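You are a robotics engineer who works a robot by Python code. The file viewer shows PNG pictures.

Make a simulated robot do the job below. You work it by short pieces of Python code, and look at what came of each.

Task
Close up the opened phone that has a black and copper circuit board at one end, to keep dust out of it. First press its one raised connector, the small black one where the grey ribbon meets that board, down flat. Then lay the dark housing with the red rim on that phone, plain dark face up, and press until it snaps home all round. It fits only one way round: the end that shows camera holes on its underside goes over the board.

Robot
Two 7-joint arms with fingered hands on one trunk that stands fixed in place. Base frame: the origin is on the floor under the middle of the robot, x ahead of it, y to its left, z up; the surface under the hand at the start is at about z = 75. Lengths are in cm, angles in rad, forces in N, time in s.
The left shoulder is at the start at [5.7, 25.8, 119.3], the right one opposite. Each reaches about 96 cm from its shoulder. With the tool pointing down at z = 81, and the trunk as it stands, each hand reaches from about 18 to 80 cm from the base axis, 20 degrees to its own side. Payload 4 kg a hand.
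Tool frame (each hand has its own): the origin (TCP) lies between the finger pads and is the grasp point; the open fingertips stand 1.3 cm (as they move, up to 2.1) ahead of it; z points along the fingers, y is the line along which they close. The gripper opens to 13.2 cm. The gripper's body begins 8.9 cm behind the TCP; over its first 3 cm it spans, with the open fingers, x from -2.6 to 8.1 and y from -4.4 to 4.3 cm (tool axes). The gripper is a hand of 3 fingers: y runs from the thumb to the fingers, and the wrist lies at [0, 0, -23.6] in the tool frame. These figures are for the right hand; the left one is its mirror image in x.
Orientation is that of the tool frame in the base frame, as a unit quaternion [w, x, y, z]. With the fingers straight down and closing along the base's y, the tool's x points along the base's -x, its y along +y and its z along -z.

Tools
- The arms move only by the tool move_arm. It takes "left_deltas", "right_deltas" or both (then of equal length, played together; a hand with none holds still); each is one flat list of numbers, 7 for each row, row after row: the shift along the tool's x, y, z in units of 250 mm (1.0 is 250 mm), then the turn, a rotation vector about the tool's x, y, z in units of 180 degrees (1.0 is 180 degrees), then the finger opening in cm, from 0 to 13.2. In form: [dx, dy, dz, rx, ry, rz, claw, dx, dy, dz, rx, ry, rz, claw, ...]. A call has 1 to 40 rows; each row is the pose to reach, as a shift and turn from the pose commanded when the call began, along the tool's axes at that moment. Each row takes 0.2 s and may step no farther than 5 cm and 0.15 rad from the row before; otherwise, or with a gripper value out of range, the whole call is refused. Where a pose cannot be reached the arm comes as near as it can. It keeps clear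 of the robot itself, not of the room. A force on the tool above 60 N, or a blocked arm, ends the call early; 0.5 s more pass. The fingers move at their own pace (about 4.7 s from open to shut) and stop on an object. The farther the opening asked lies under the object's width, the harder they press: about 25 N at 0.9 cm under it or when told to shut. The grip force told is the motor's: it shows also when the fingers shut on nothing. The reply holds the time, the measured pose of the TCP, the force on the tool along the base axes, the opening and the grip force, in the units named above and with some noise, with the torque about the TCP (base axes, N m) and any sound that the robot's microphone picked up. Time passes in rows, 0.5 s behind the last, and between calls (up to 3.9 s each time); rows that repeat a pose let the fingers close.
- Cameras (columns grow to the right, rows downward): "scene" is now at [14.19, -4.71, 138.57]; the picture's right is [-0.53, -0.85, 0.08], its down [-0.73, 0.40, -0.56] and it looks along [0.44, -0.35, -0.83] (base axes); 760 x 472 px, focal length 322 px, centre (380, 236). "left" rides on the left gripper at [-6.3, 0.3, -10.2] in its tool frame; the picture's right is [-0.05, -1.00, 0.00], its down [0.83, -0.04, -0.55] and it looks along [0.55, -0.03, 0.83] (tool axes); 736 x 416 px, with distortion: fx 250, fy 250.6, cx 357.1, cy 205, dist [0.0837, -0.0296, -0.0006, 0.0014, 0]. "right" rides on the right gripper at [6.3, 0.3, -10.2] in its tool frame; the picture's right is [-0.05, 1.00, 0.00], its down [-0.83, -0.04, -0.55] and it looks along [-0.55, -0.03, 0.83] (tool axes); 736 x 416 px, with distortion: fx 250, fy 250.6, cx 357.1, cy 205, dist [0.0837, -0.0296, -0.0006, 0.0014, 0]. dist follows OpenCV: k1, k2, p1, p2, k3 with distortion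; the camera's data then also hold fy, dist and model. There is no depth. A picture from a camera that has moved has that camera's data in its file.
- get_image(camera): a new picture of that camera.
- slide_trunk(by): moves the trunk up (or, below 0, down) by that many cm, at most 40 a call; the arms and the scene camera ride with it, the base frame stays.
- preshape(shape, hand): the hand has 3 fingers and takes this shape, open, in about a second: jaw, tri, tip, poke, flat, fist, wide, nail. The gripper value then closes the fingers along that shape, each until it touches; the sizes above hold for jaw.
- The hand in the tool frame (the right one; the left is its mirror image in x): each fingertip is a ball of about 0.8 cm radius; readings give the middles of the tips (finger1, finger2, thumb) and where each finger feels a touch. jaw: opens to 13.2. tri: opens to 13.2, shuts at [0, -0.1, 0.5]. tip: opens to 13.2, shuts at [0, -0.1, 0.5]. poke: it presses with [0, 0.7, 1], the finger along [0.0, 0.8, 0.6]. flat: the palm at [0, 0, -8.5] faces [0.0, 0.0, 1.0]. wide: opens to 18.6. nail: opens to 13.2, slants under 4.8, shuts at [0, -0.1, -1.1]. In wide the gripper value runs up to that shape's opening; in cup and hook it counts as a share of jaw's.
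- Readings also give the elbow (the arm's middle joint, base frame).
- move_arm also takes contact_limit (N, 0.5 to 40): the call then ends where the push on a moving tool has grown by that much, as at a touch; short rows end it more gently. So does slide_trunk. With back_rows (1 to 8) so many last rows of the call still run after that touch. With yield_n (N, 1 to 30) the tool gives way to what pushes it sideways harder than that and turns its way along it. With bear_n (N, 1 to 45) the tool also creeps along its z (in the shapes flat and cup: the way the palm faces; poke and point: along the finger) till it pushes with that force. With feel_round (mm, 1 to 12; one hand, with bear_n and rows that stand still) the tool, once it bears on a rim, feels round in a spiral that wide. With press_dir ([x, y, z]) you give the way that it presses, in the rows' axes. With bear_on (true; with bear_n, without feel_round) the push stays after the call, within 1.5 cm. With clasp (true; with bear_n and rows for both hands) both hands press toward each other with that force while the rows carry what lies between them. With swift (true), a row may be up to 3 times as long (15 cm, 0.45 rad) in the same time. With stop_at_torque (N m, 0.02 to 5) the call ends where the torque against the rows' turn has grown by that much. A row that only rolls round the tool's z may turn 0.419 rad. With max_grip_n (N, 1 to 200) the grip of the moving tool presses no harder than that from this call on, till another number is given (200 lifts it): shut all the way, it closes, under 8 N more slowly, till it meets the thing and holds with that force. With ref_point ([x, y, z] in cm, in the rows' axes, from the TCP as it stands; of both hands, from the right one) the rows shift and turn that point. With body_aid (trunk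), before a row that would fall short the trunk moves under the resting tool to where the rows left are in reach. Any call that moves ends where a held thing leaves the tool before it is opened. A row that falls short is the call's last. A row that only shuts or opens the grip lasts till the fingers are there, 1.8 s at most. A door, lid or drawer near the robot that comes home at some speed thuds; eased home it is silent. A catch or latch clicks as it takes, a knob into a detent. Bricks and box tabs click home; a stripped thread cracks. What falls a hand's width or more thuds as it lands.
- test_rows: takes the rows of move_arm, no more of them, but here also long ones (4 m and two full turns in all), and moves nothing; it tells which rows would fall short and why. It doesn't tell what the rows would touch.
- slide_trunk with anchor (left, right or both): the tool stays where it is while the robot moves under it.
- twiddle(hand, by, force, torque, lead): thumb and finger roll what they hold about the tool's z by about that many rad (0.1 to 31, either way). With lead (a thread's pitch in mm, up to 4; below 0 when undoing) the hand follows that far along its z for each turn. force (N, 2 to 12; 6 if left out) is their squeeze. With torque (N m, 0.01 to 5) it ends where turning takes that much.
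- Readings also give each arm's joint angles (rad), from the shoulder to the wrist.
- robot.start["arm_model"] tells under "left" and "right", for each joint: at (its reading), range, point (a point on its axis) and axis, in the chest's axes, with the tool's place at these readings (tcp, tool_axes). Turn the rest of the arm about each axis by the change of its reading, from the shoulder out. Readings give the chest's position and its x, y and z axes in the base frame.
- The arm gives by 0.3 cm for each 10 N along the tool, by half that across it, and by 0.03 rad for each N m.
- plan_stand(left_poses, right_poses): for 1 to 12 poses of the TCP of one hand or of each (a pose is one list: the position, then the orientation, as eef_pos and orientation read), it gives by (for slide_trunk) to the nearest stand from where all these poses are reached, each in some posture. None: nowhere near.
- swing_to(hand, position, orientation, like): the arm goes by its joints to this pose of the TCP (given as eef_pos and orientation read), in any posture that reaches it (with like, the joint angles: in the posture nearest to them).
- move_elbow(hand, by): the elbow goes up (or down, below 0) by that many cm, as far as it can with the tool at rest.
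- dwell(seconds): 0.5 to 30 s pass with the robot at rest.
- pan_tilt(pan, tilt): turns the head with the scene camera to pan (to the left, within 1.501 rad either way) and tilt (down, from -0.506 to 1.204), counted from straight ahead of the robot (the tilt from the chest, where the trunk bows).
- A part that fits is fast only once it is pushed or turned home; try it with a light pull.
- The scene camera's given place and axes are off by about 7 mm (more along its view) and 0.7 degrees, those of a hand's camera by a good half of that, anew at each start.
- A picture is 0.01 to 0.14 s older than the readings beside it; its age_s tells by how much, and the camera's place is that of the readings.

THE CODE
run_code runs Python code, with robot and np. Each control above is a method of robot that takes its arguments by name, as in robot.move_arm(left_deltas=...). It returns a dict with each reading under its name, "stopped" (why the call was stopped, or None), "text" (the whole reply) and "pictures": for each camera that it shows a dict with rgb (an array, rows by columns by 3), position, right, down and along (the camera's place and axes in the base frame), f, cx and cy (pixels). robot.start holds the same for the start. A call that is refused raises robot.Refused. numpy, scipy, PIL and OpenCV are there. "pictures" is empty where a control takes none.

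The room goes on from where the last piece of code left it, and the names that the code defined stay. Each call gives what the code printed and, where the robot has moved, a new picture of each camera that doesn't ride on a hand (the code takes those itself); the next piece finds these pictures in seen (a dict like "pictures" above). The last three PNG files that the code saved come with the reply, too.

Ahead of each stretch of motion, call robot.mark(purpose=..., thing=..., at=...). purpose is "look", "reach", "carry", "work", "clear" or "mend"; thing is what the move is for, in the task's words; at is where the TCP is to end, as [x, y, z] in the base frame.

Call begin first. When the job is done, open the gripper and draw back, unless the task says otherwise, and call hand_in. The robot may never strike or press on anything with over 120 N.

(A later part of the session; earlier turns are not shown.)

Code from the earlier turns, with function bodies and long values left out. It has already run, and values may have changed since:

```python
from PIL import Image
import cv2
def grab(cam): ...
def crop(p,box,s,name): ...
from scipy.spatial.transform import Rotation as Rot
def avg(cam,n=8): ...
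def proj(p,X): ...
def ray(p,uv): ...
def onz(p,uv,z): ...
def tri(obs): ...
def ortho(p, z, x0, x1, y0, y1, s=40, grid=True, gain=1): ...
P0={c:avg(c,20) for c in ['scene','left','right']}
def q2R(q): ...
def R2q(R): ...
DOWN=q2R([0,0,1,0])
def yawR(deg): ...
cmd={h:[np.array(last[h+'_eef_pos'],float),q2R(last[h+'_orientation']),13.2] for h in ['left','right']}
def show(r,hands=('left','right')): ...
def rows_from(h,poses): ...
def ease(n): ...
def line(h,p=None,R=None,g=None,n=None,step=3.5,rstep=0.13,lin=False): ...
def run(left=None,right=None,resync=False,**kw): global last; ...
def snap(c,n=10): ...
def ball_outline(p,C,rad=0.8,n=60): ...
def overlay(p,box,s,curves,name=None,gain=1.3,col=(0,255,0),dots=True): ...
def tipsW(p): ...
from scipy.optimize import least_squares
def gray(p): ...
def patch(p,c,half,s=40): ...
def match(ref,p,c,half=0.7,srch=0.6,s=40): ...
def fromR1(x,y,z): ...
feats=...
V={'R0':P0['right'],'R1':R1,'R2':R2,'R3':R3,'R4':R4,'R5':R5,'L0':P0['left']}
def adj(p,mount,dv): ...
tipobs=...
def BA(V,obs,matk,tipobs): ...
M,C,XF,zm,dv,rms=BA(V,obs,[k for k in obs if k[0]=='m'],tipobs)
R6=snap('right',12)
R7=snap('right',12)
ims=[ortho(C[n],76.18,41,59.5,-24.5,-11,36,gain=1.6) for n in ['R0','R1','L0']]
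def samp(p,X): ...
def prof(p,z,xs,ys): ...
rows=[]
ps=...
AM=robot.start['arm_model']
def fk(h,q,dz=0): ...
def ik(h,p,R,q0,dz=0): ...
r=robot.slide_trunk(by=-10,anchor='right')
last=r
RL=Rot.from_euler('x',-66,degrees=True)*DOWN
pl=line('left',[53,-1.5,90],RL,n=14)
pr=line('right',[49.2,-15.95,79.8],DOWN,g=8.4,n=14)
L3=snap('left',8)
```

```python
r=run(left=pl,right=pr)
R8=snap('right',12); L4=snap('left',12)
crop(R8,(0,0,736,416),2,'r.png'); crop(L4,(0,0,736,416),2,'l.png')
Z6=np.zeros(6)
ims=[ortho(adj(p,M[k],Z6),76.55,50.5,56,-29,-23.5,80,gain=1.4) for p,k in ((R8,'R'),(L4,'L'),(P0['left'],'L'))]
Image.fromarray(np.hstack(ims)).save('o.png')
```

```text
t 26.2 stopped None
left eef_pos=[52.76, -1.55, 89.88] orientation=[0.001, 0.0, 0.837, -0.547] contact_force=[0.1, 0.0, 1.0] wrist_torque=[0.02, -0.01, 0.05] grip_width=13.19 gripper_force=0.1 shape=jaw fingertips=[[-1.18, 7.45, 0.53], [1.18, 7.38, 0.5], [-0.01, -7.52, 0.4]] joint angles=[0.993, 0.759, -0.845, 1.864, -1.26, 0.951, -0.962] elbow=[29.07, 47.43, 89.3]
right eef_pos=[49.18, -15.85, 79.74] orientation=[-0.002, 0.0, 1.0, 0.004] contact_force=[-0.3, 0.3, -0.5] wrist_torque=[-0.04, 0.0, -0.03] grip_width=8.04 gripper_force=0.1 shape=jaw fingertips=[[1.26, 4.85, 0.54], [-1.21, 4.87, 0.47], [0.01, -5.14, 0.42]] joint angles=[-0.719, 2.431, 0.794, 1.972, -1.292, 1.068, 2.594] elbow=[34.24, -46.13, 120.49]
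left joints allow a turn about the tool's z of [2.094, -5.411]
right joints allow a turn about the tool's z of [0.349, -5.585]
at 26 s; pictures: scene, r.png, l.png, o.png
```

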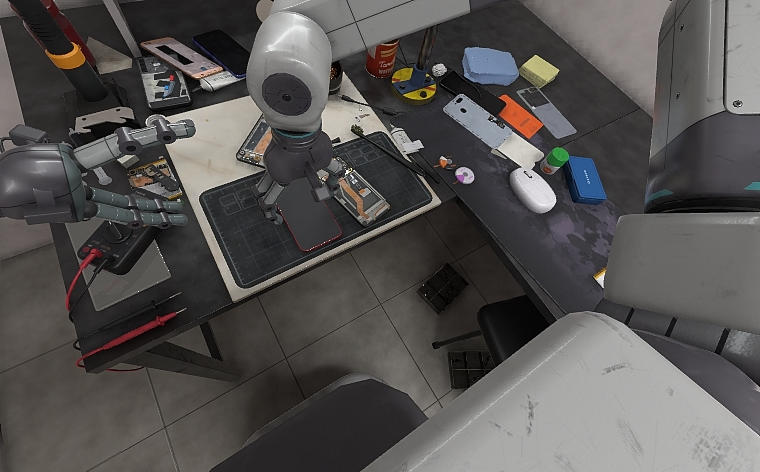

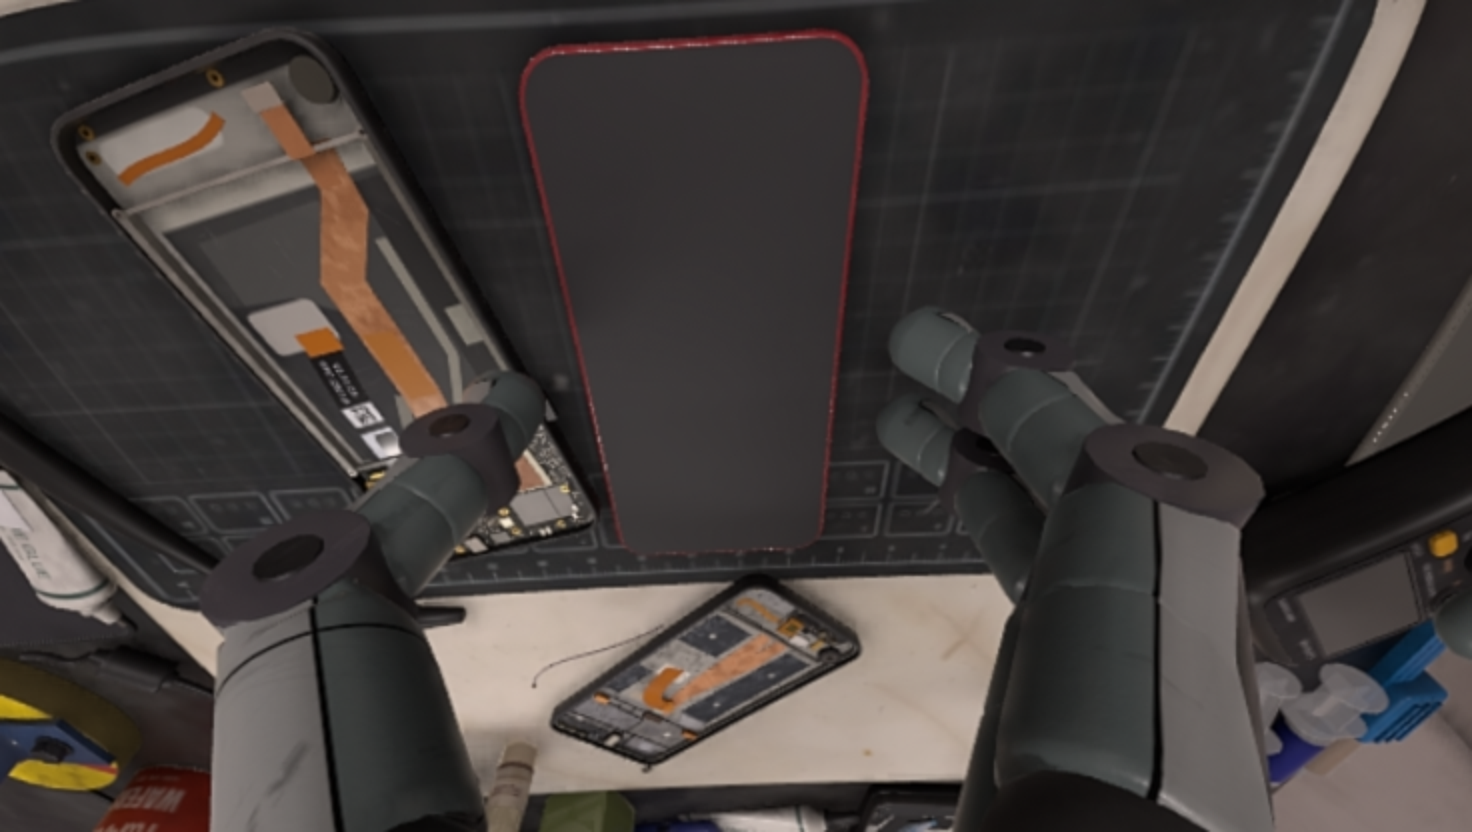

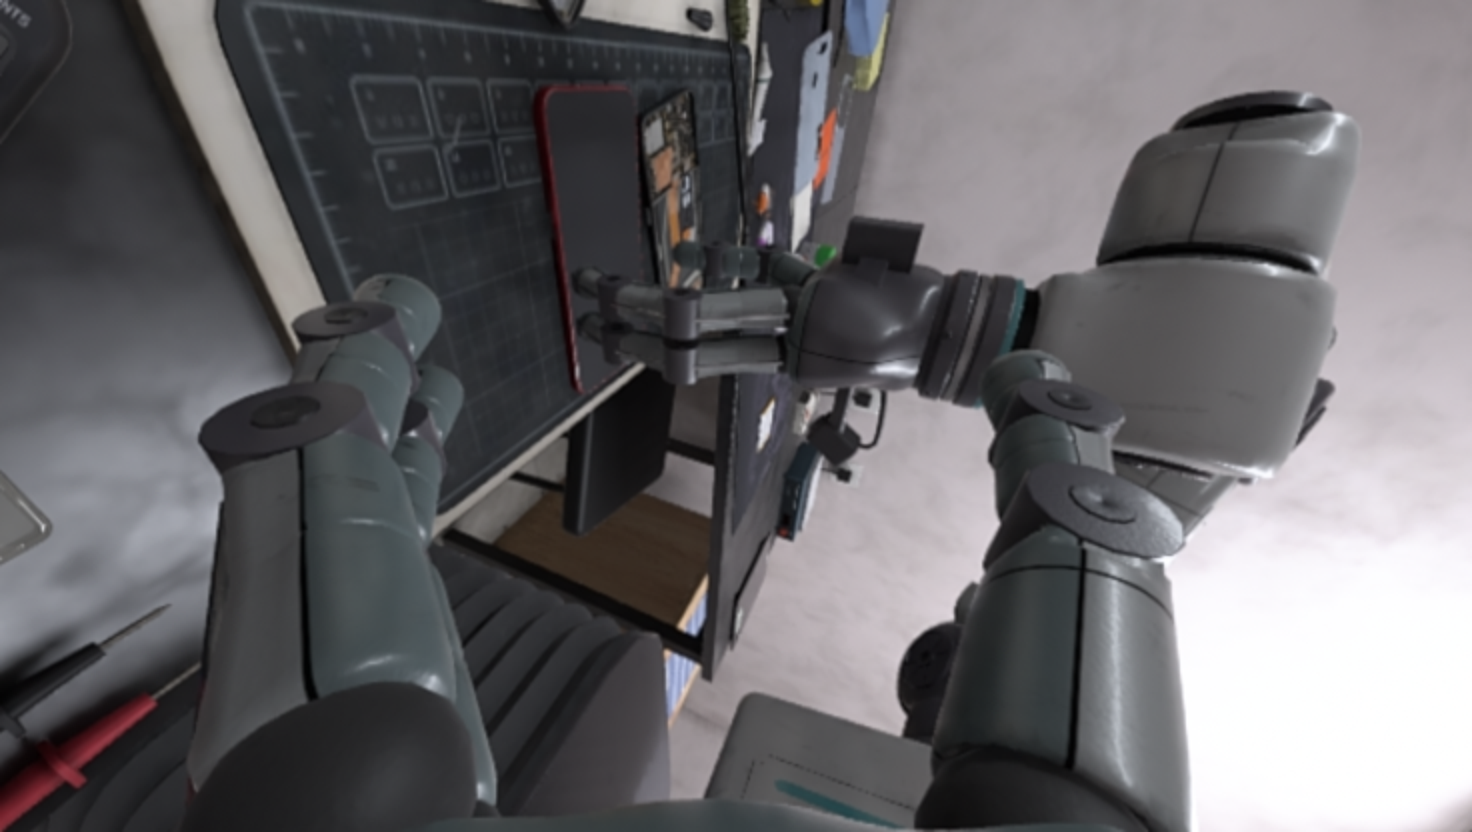

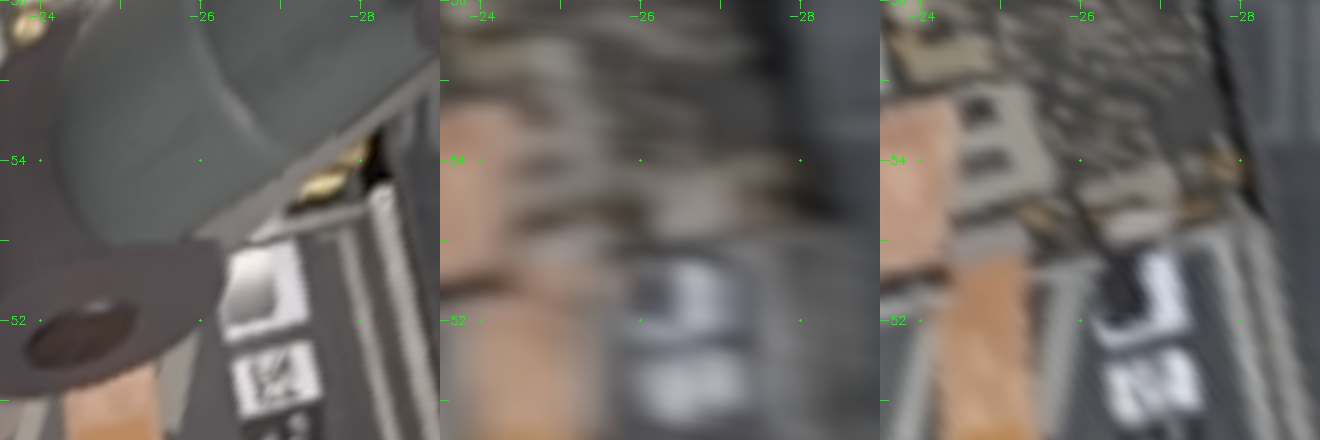

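```python
V.update({'R6':R6,'R7':R7,'R8':R8,'L3':L3,'L4':L4})
CA={n:(C[n] if n in C else adj(p,M[n[0]],Z6)) for n,p in V.items()}
F={k:(XF[k],feats[k][3],'R1') for k in XF}
for i,(x,y,h,ref) in enumerate([(56.1,-9.9,1.0,'L0'),(54.3,-9.9,.8,'L0'),(56.1,-7.2,1.0,'L0'),(54.3,-7.2,.8,'L0'),(54.4,-4.7,.7,'L0'),(56.1,-4.6,.8,'L0'),(42.0,-2.0,1.0,'L0'),(54.4,-34.3,.7,'R1'),(57.8,-34.3,.7,'R1'),(57.85,-29.1,.7,'R1'),(56.1,-31.8,.9,'R1'),(42.4,-39.2,.8,'R1')]):
    F[f'mm{i}']=(np.array([x,y,zm]),h,ref)
for k,(x,y,z) in {'g1':(42.65,-26.3,76.6),'g2':(43.7,-29.8,76.6),'g3':(57.3,-25.9,76.6),'g4':(54.55,-21.5,76.6),'w1':(51.8,-21.6,76.6),'w2':(53.25,-28.05,76.6),'w3':(45.2,-29.9,76.6),'w4':(43.7,-23.5,76.6)}.items():
    F[k]=(np.array([x,y,z]),.35,'R1')
obs={}
for k,(c,h,ref) in F.items():
    o={}
    for n,p in CA.items():
        uv,sc=match(CA[ref],p,c,h,srch=0.4)
        if sc>0.82: o[n]=uv
    obs[k]=o
M,C,XF,zm,dv,rms=BA(V,obs,[k for k in obs if k[0]=='m'],tipobs)
print({k:v.round(3) for k,v in M.items()},zm,rms); print(dict(zip(V,dv.round(3).tolist())))
for k in XF: print(k,XF[k].round(2),{n:float(np.linalg.norm(proj(C[n],XF[k])-uv).round(1)) for n,uv in obs[k].items()})
Image.fromarray(ortho(C['R8'],76.7,41,59,-32,-10,55,gain=1.5)).save('o.png')
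```

```text
{'R': array([-0.123, -0.186, -0.047,  0.004,  0.005,  0.   ]), 'L': array([ 0.046,  0.23 , -0.183, -0.004, -0.003, -0.006])} 76.08595184643289 0.7516813140629771
{'R0': [0.088, 0.03, -0.008, -0.002, -0.001, -0.0], 'R1': [0.089, 0.006, 0.002, 0.001, -0.0, 0.0], 'R2': [-0.032, 0.093, -0.121, -0.001, 0.001, 0.001], 'R3': [-0.016, -0.035, 0.09, -0.0, -0.0, 0.0], 'R4': [0.012, -0.087, -0.002, -0.001, -0.001, -0.001], 'R5': [-0.031, -0.007, 0.03, 0.001, -0.0, 0.001], 'L0': [-0.032, -0.0, 0.015, -0.0, 0.001, 0.0], 'R6': [-0.003, 0.016, -0.035, 0.0, -0.0, -0.001], 'R7': [-0.015, -0.052, 0.025, 0.001, -0.0, -0.001], 'R8': [-0.095, -0.004, -0.039, 0.0, 0.003, 0.001], 'L3': [0.028, 0.047, 0.027, -0.0, -0.001, -0.001], 'L4': [-0.005, -0.045, 0.035, 0.001, 0.0, 0.0]}
orangeTab [ 48.62 -27.06  76.34] {'R0': 0.2, 'R1': 0.1, 'R2': 0.1, 'R3': 0.0, 'R4': 0.1, 'R5': 0.0, 'L0': 0.1, 'R6': 0.1, 'R7': 0.1, 'R8': 0.3, 'L3': 0.5}
label [ 51.33 -26.95  76.34] {'R0': 0.1, 'R1': 0.1, 'R2': 0.0, 'R3': 0.0, 'R4': 0.1, 'R5': 0.0, 'L0': 0.2, 'R6': 0.0, 'R7': 0.1, 'R8': 0.2, 'L4': 0.1}
blk [ 48.3  -22.91  76.33] {'R1': 0.2, 'R2': 0.1, 'R3': 0.1, 'R4': 0.1, 'R5': 0.0, 'R6': 0.1, 'R7': 0.0}
bend [ 46.88 -25.76  76.34] {'R0': 0.3, 'R1': 0.2, 'R2': 0.1, 'R3': 0.0, 'L0': 0.4, 'R7': 0.0, 'R8': 0.3, 'L3': 0.1}
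bend2 [ 45.07 -24.74  76.33] {'R0': 0.2, 'R1': 0.2, 'L0': 0.0, 'R8': 0.0, 'L3': 0.0}
copperTL [ 54.23 -22.16  76.48] {'R0': 0.9, 'R1': 0.1, 'R2': 0.1, 'R3': 0.1, 'R4': 0.1, 'R5': 0.1, 'R6': 0.1, 'R7': 0.1, 'R8': 0.3}
copperBL [ 52.43 -22.56  76.5 ] {'R0': 0.5, 'R1': 0.1, 'R2': 0.1, 'R3': 0.1, 'R4': 0.1, 'R5': 0.1, 'L0': 0.2, 'R6': 0.0, 'R7': 0.1}
spk [ 42.66 -24.25  76.48] {'R0': 0.6, 'R1': 0.6, 'L0': 0.6, 'R8': 0.2}
ant [ 43.34 -26.88  76.33] {'R0': 0.2, 'R1': 0.2, 'L0': 0.4, 'R8': 0.1, 'L3': 0.1}
ant2 [ 44.26 -29.4   76.33] {'R0': 0.0, 'R1': 0.1, 'L0': 0.1, 'R8': 0.1, 'L3': 0.1}
shield [ 54.31 -24.65  76.54] {'R1': 0.1, 'R2': 0.0, 'R3': 0.0, 'R4': 0.1, 'R5': 0.0, 'R6': 0.0, 'R7': 0.1}
pad [ 47.83 -28.38  76.33] {'R0': 0.3, 'R1': 0.2, 'R2': 0.1, 'R3': 0.0, 'R4': 0.1, 'R5': 0.1, 'L0': 0.4, 'R6': 0.1, 'R7': 0.2, 'R8': 0.1, 'L3': 0.2}
m1 [ 56.14 -29.1   76.09] {'R0': 0.1, 'R1': 0.0, 'R2': 0.0, 'L0': 0.0}
m2 [ 54.3  -31.86  76.09] {'R0': 0.2, 'R1': 0.0, 'R2': 0.0, 'R3': 0.1, 'R4': 0.1, 'R5': 0.0, 'L0': 0.2, 'R6': 0.1, 'R7': 0.1, 'R8': 0.1}
m3 [ 57.84 -31.84  76.09] {'R0': 0.1, 'R1': 0.0, 'R2': 0.1}
m4 [ 56.11 -34.52  76.09] {'R1': 0.1, 'R2': 0.1, 'R3': 0.1, 'R4': 0.1, 'R5': 0.1, 'L0': 0.1, 'R6': 0.2, 'R7': 0.1, 'R8': 0.1, 'L4': 0.1}
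m5 [ 50.49 -20.76  76.07] {'R0': 0.3, 'R1': 0.1, 'R2': 0.1, 'R3': 0.1, 'R4': 0.1, 'R5': 0.1, 'L0': 0.2, 'R6': 0.2, 'R7': 0.1, 'R8': 0.7, 'L3': 0.3}
m6 [ 54.3  -29.12  76.08] {'R0': 0.2, 'R1': 0.1, 'R2': 0.1, 'R3': 0.1, 'L0': 0.3, 'R7': 0.4}
mm0 [56.11 -9.87 76.09] {'R0': 0.2, 'R2': 0.1, 'L0': 0.1, 'R8': 0.1, 'L4': 0.1}
mm1 [54.3  -9.87 76.08] {'R0': 0.2, 'R2': 0.1, 'R3': 0.1, 'R4': 0.0, 'R5': 0.1, 'L0': 0.1, 'R6': 0.0, 'R7': 0.1, 'L3': 0.1, 'L4': 0.0}
mm2 [56.11 -7.16 76.09] {'R0': 0.1, 'R2': 0.0, 'R3': 0.0, 'R4': 0.1, 'R5': 0.0, 'L0': 0.1, 'R6': 0.0, 'R7': 0.0, 'L4': 0.0}
mm3 [54.3  -7.16 76.08] {'R0': 0.2, 'R1': 0.3, 'R2': 0.1, 'R3': 0.1, 'R4': 0.0, 'R5': 0.0, 'L0': 0.1, 'R6': 0.0, 'R7': 0.0, 'L3': 0.1, 'L4': 0.0}
mm4 [54.4  -4.64 76.09] {'R0': 0.2, 'R1': 0.1, 'R2': 0.1, 'R3': 0.0, 'R4': 0.0, 'R5': 0.0, 'L0': 0.2, 'R6': 0.0, 'R7': 0.1, 'L3': 0.1, 'L4': 0.0}
mm5 [56.11 -4.55 76.09] {'R0': 0.2, 'R1': 0.1, 'R2': 0.0, 'R3': 0.0, 'R4': 0.0, 'R5': 0.0, 'L0': 0.1, 'R6': 0.1, 'R7': 0.0, 'L4': 0.0}
mm6 [41.94 -1.95 76.09] {'L0': 0.1, 'L3': 0.1}
mm7 [ 54.4  -34.32  76.09] {'R0': 0.2, 'R1': 0.1, 'R2': 0.0, 'R3': 0.1, 'R4': 0.1, 'R5': 0.0, 'L0': 0.1, 'R6': 0.1, 'R7': 0.1, 'R8': 0.1}
mm8 [ 57.77 -34.3   76.1 ] {'R1': 0.2, 'R2': 0.2, 'R3': 0.2, 'L0': 0.1, 'L4': 0.3}
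mm9 [ 57.84 -29.1   76.09] {'R0': 0.1, 'R1': 0.1, 'R2': 0.0}
mm10 [ 56.09 -31.81  76.09] {'R1': 0.1, 'R2': 0.1, 'R3': 0.0, 'R7': 0.1}
mm11 [ 42.41 -39.28  76.07] {'R0': 1.7, 'R1': 0.3, 'L0': 0.1, 'L3': 0.5}
g1 [ 42.63 -26.31  76.36] {'R0': 0.1, 'R1': 0.3, 'L0': 0.4, 'R8': 0.2, 'L3': 0.2}
g2 [ 43.68 -29.84  76.38] {'R0': 0.5, 'R1': 0.4, 'L0': 0.3, 'R8': 0.2, 'L3': 0.1, 'L4': 0.7}
g3 [ 57.34 -25.9   76.45] {'R0': 0.5, 'R1': 0.1, 'R3': 0.2, 'R4': 0.1, 'R5': 0.2, 'L0': 2.4, 'R6': 0.3, 'R7': 0.2, 'R8': 0.4}
g4 [ 54.62 -21.46  76.39] {'R0': 1.3, 'R1': 0.1, 'R2': 0.1, 'R3': 0.1, 'R4': 0.2, 'R5': 0.1, 'R6': 0.2, 'R7': 0.2, 'R8': 0.4}
w1 [ 51.73 -21.62  76.63] {'R1': 0.1, 'R2': 0.1, 'R3': 0.1, 'R4': 0.0, 'R5': 0.1, 'R6': 0.1, 'R7': 0.1}
w2 [ 53.14 -28.04  76.67] {'R0': 0.8, 'R1': 0.1, 'R2': 0.1, 'R3': 0.0, 'R4': 0.1, 'R5': 0.1, 'R6': 0.1, 'R7': 0.1, 'R8': 0.3}
w3 [ 45.23 -29.87  76.66] {'R0': 0.8, 'R1': 1.0, 'L0': 0.3, 'R8': 0.4, 'L3': 0.5}
w4 [ 43.69 -23.54  76.56] {'R1': 0.5, 'L0': 0.9, 'R8': 0.3, 'L3': 2.7}
at 26 s; pictures: o.png
```

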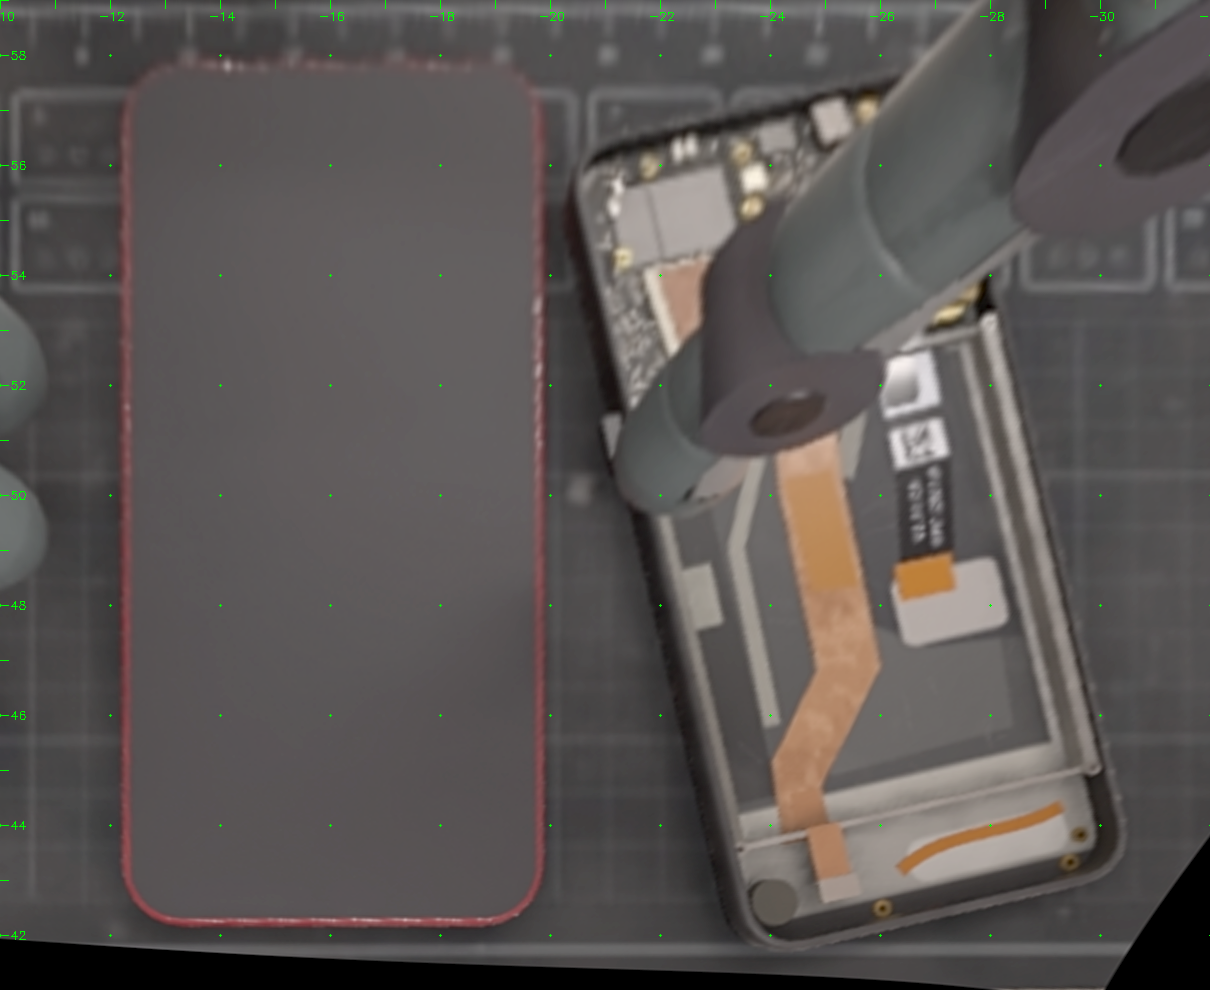

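```python
def loc(pose,u,v,z):
    x,y,a=pose; a=np.radians(a); u,v=np.broadcast_arrays(u,v)
    return np.stack([x+u*np.cos(a)-v*np.sin(a),y+u*np.sin(a)+v*np.cos(a),np.full(u.shape,z)],-1)
def rrect(L,W,r,n=30):
    pts=[]
    for (su,sv,a0) in[(1,1,0),(-1,1,90),(-1,-1,180),(1,-1,270)]:
        t=np.radians(np.linspace(a0,a0+90,7)); pts.append(np.stack([su*(L/2-r)+r*np.cos(t),sv*(W/2-r)+r*np.sin(t)],1))
    for s in(1,-1):
        pts.append(np.stack([np.linspace(-L/2+r,L/2-r,n),np.full(n,s*W/2)],1)); pts.append(np.stack([np.full(n//2,s*L/2),np.linspace(-W/2+r,W/2-r,n//2)],1))
    return np.vstack(pts)
def lortho(p,pose,z,s=55,LW=None,gain=1.7):
    u=np.arange(8.6,-8.6,-1/s); v=np.arange(4.5,-4.5,-1/s)
    im=(255*(np.clip(samp(p,loc(pose,u[:,None],v[None],z)),0,255)/255)**(1/gain)).astype(np.uint8)
    if LW:
        for a,b in rrect(*LW): cv2.circle(im,(int(round((4.5-b)*s)),int(round((8.6-a)*s))),1,(0,255,0),-1)
    return im
PH=[49.85,-25.45,12.9]
Image.fromarray(np.hstack([lortho(C[n],PH,76.65,LW=(15.0,7.05,0.9)) for n in('R1','R8','R7')])).save('o.png')
Image.fromarray(np.hstack([lortho(C[n],PH,76.65,LW=(15.0,7.05,0.9)) for n in('R0','L0','R6')])).save('o2.png')
```

```text
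at 26 s; pictures: o.png, o2.png
```

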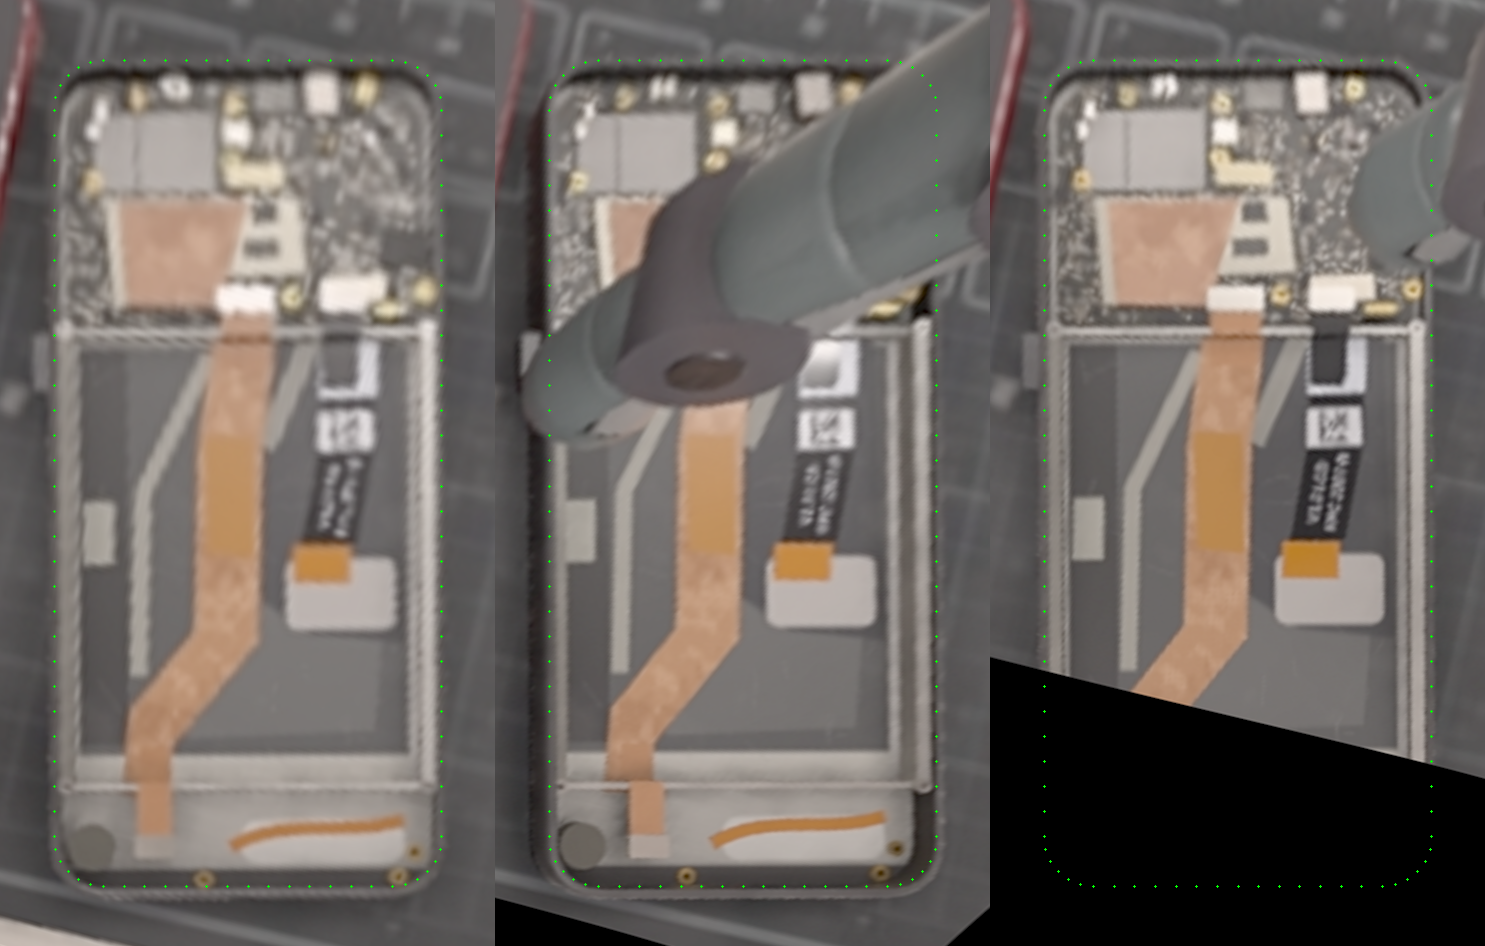

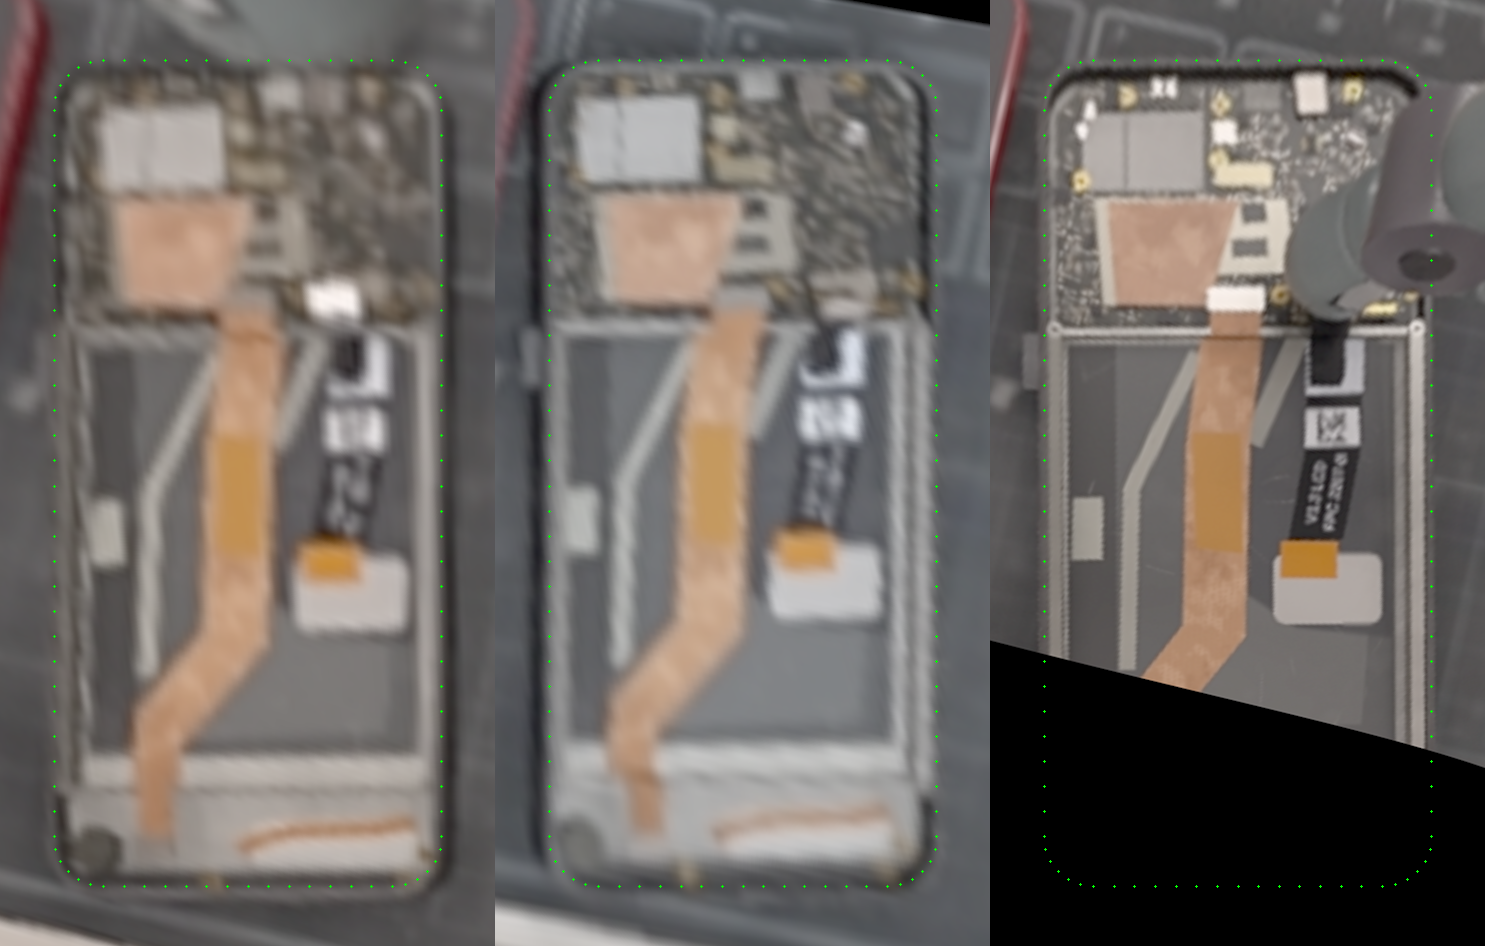

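```python
robot.mark(purpose="reach",thing="dark housing with the red rim",at=[49.15,-15.87,77.4])
p0=cmd['right'][0].copy(); Rc=DOWN*q2R(last['right_orientation']).inv()*cmd['right'][1]
ps=[(p0+[0,0,dz],Rc,8.4) for dz in [-0.4,-0.9,-1.35,-1.7,-1.9,-2.05,-2.15,-2.25,-2.35,-2.45,-2.55,-2.65,-2.75]]
r=run(right=ps,contact_limit=2.5)
R9=snap('right',12); print(tipsW(R9))
crop(R9,(0,0,736,416),2,'r.png')
p=snap('left',8); crop(p,(230,30,400,220),5,'l.png')
```

```text
t 29.0 stopped stopped in row 11 (right hand): the force on the tool changed by as much as was asked; the commanded pose now lies on the row's line, as far along as the tool got
right eef_pos=[49.1, -15.85, 77.34] orientation=[0.0, 0.0, 1.0, -0.001] contact_force=[0.2, 0.2, 0.7] wrist_torque=[0.06, 0.0, -0.03] grip_width=8.25 gripper_force=0.1 shape=jaw fingertips=[[1.34, 5.03, 0.51], [-1.21, 4.87, 0.47], [0.01, -5.14, 0.42]] touch=[[1.07, 5.19, 1.37], None, None] joint angles=[-0.757, 2.452, 0.782, 1.963, -1.33, 1.037, 2.62] elbow=[35.38, -45.67, 119.74]
right joints allow a turn about the tool's z of [0.349, -5.585]
stopped in row 11 (right hand) the force on the tool changed by as much as was asked; the commanded pose now lies on the row's line, as far along as the tool got
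[[ 47.76       -10.82103006  76.81994103]
 [ 50.31       -10.98094974  76.86026095]
 [ 49.09       -20.99082972  76.93028083]]
at 29 s; pictures: scene, r.png, l.png
```

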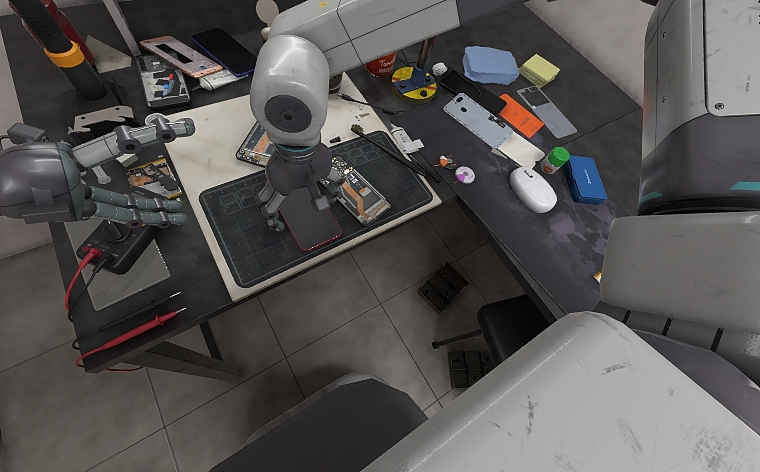

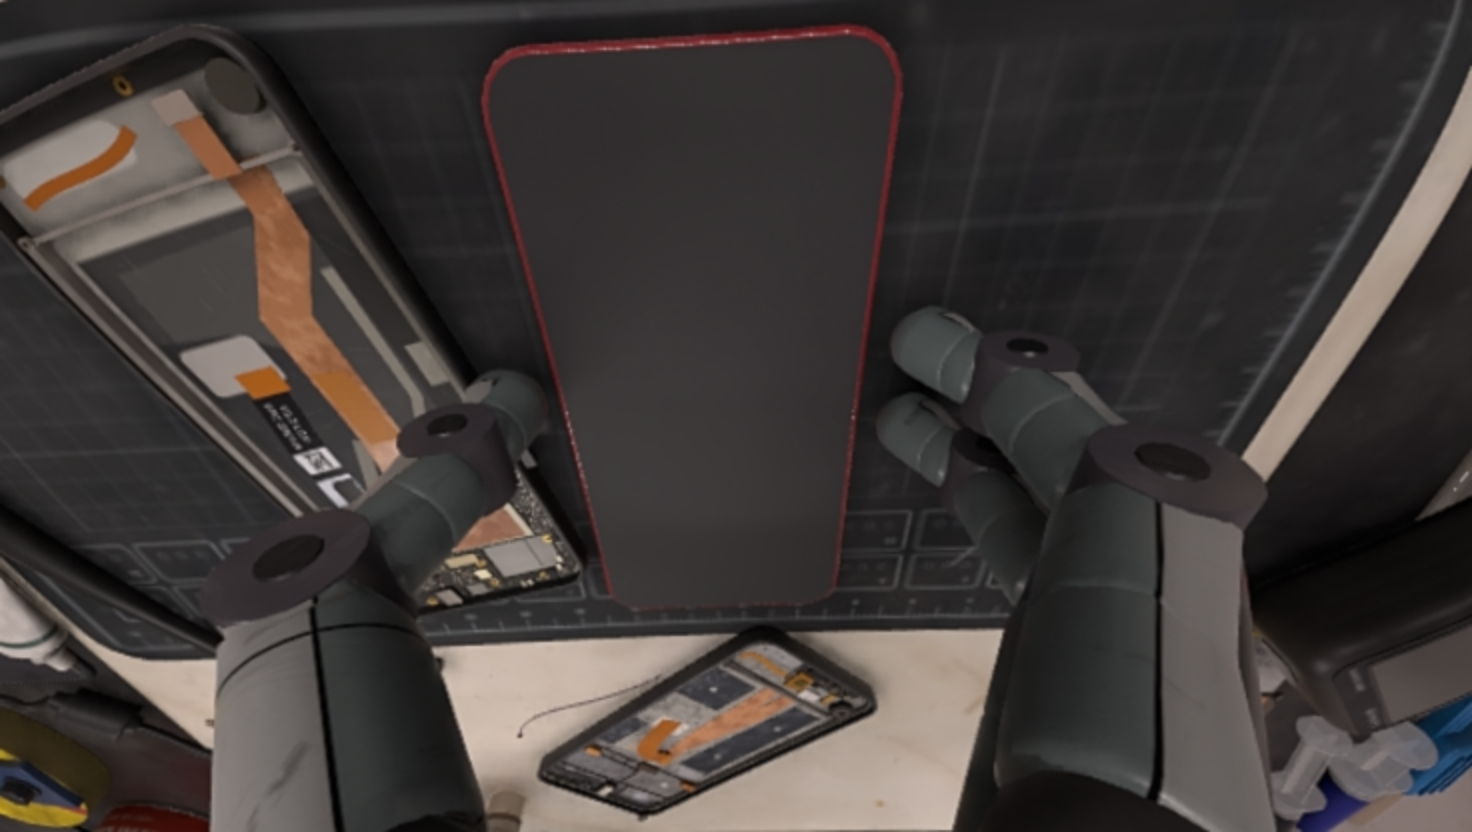

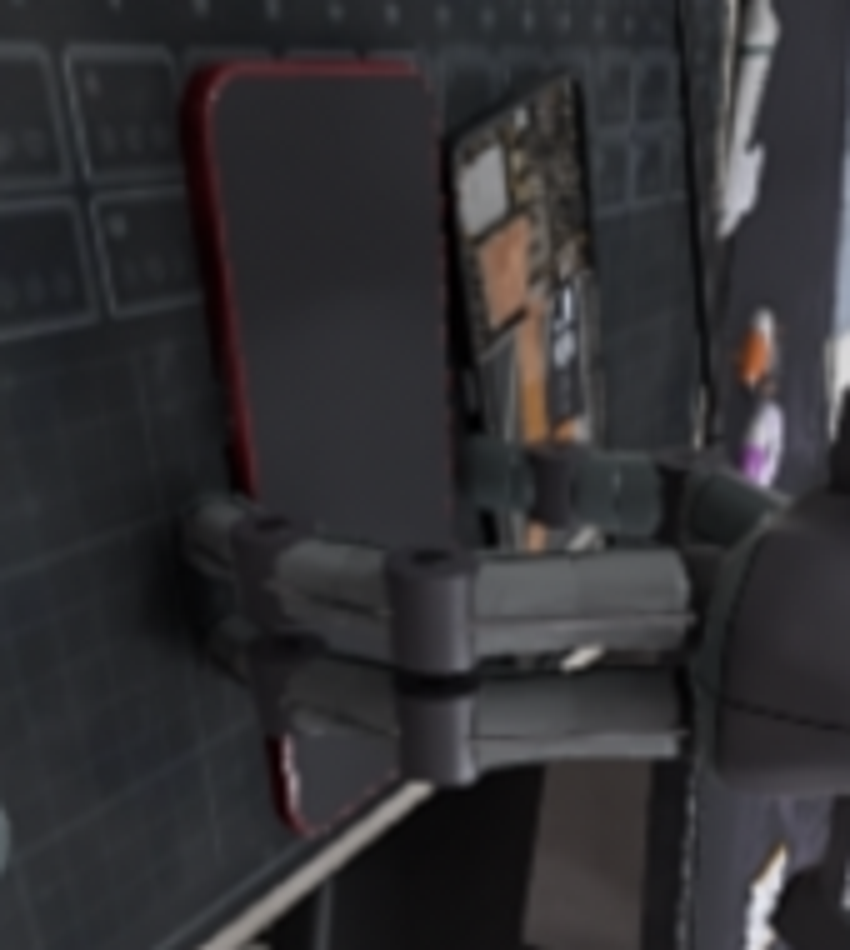

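```python
p0=cmd['right'][0].copy(); Rc=cmd['right'][1]
ps=[(p0+[0,-0.05,0.02],Rc,6.0),(p0+[0,-0.12,0.02],Rc,6.0),(p0+[0,-0.15,0.02],Rc,6.0),(p0+[0,-0.15,0.02],Rc,6.0),(p0+[0,-0.15,0.02],Rc,6.0)]
r=run(right=ps,max_grip_n=8)
R10=snap('right',12); print(tipsW(R10))
crop(R10,(0,0,736,416),2,'r.png')
```

```text
t 30.5 stopped None
right eef_pos=[49.2, -15.99, 77.52] orientation=[0.0, 0.0, 1.0, -0.002] contact_force=[-0.5, 1.4, 1.8] mean force=[-0.47, 0.9, 1.72] wrist_torque=[-0.02, 0.01, -0.02] grip_width=7.06 gripper_force=5.7 shape=jaw fingertips=[[1.2, 4.43, 0.46], [-1.23, 4.3, 0.54], [0.03, -4.5, 0.39]] touch=[[1.18, 3.79, 0.87], [-1.09, 3.83, 0.8], [0.05, -3.93, 0.95]] joint angles=[-0.754, 2.452, 0.782, 1.962, -1.33, 1.04, 2.616] elbow=[35.37, -45.71, 119.54]
right joints allow a turn about the tool's z of [0.349, -5.585]
[[ 48.         -11.56187543  77.04228375]
 [ 50.43       -11.69219439  76.96280439]
 [ 49.17       -20.49152399  77.14800305]]
at 31 s; pictures: scene, r.png
```

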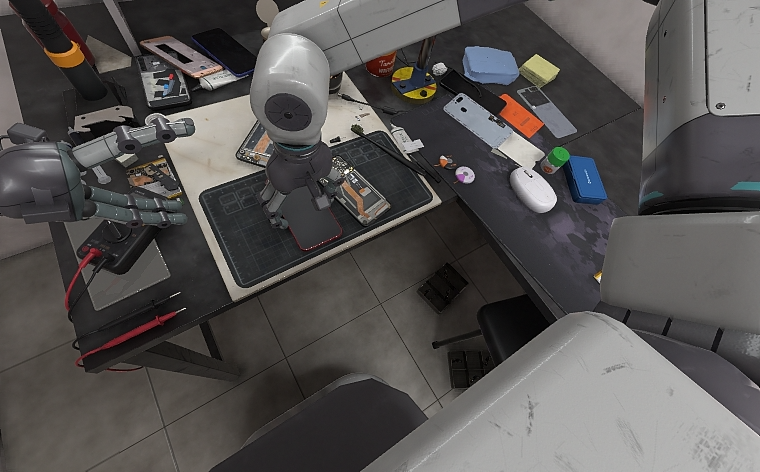

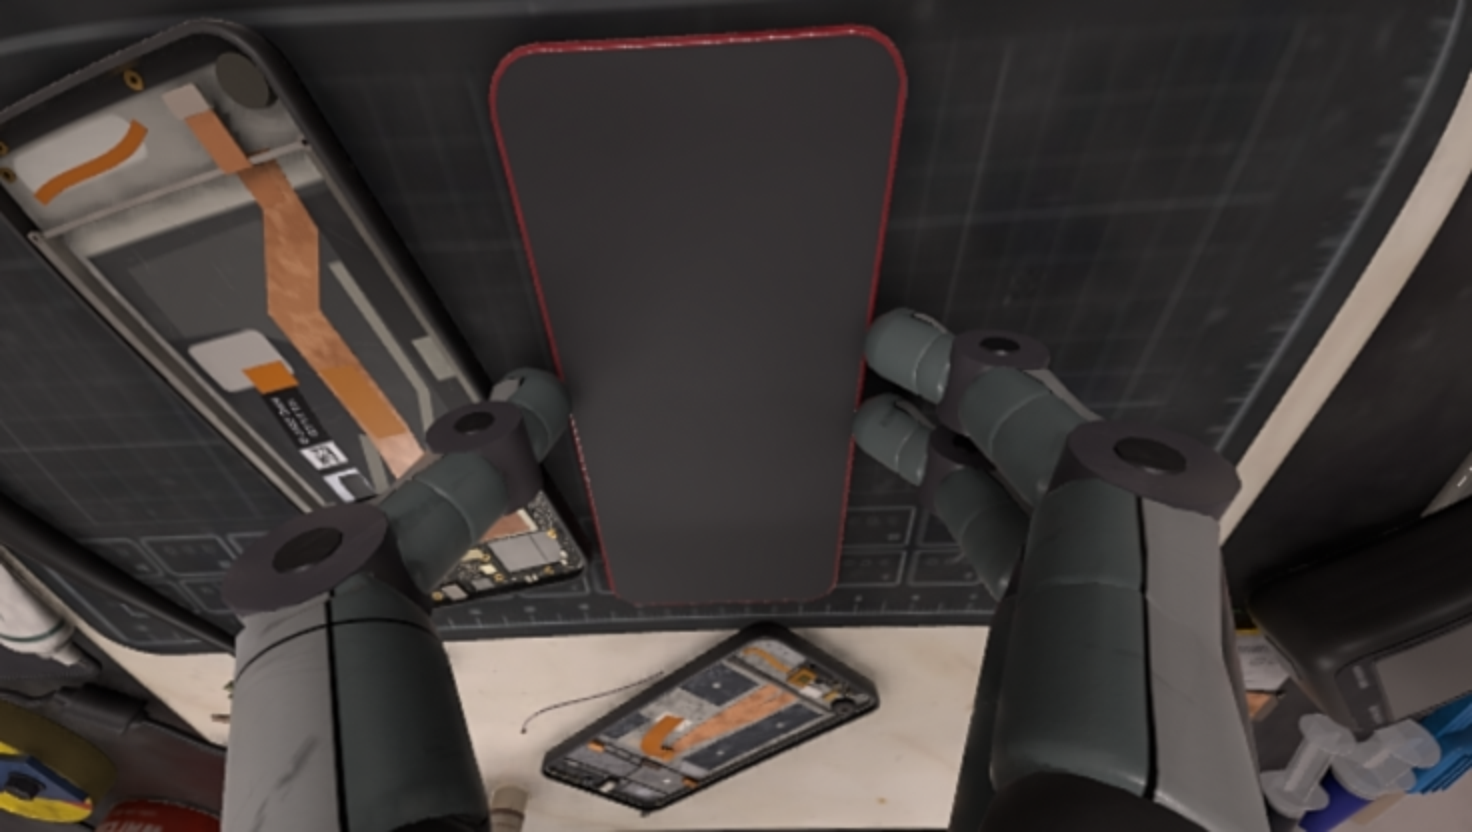

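```python
p0=cmd['right'][0].copy(); Rc=cmd['right'][1]
robot.mark(purpose="carry",thing="dark housing with the red rim",at=list(map(float,p0+[0,0,2.2])))
r=run(right=[(p0+[0,0,dz],Rc,6.0) for dz in(0.15,0.5,1.0,1.6,2.2)])
R11=snap('right',12)
crop(R11,(0,0,736,416),2,'r.png')
p=snap('left',8); crop(p,(230,30,400,220),5,'l.png')
```

```text
t 31.9 stopped stopped in row 5 (right hand): the held thing left the tool; the commanded pose is now the measured one
right eef_pos=[49.16, -16.07, 79.32] orientation=[0.0, 0.0, 1.0, -0.002] contact_force=[-0.5, 0.5, -0.7] wrist_torque=[0.03, 0.01, 0.01] grip_width=5.95 gripper_force=0.0 shape=jaw fingertips=[[1.1, 3.72, 0.51], [-1.16, 3.82, 0.52], [0.02, -3.85, 0.37]] joint angles=[-0.719, 2.436, 0.789, 1.976, -1.304, 1.068, 2.604] elbow=[34.73, -46.39, 120.44]
right joints allow a turn about the tool's z of [0.349, -5.585]
stopped in row 5 (right hand) the held thing left the tool; the commanded pose is now the measured one
at 32 s; pictures: scene, r.png, l.png
```

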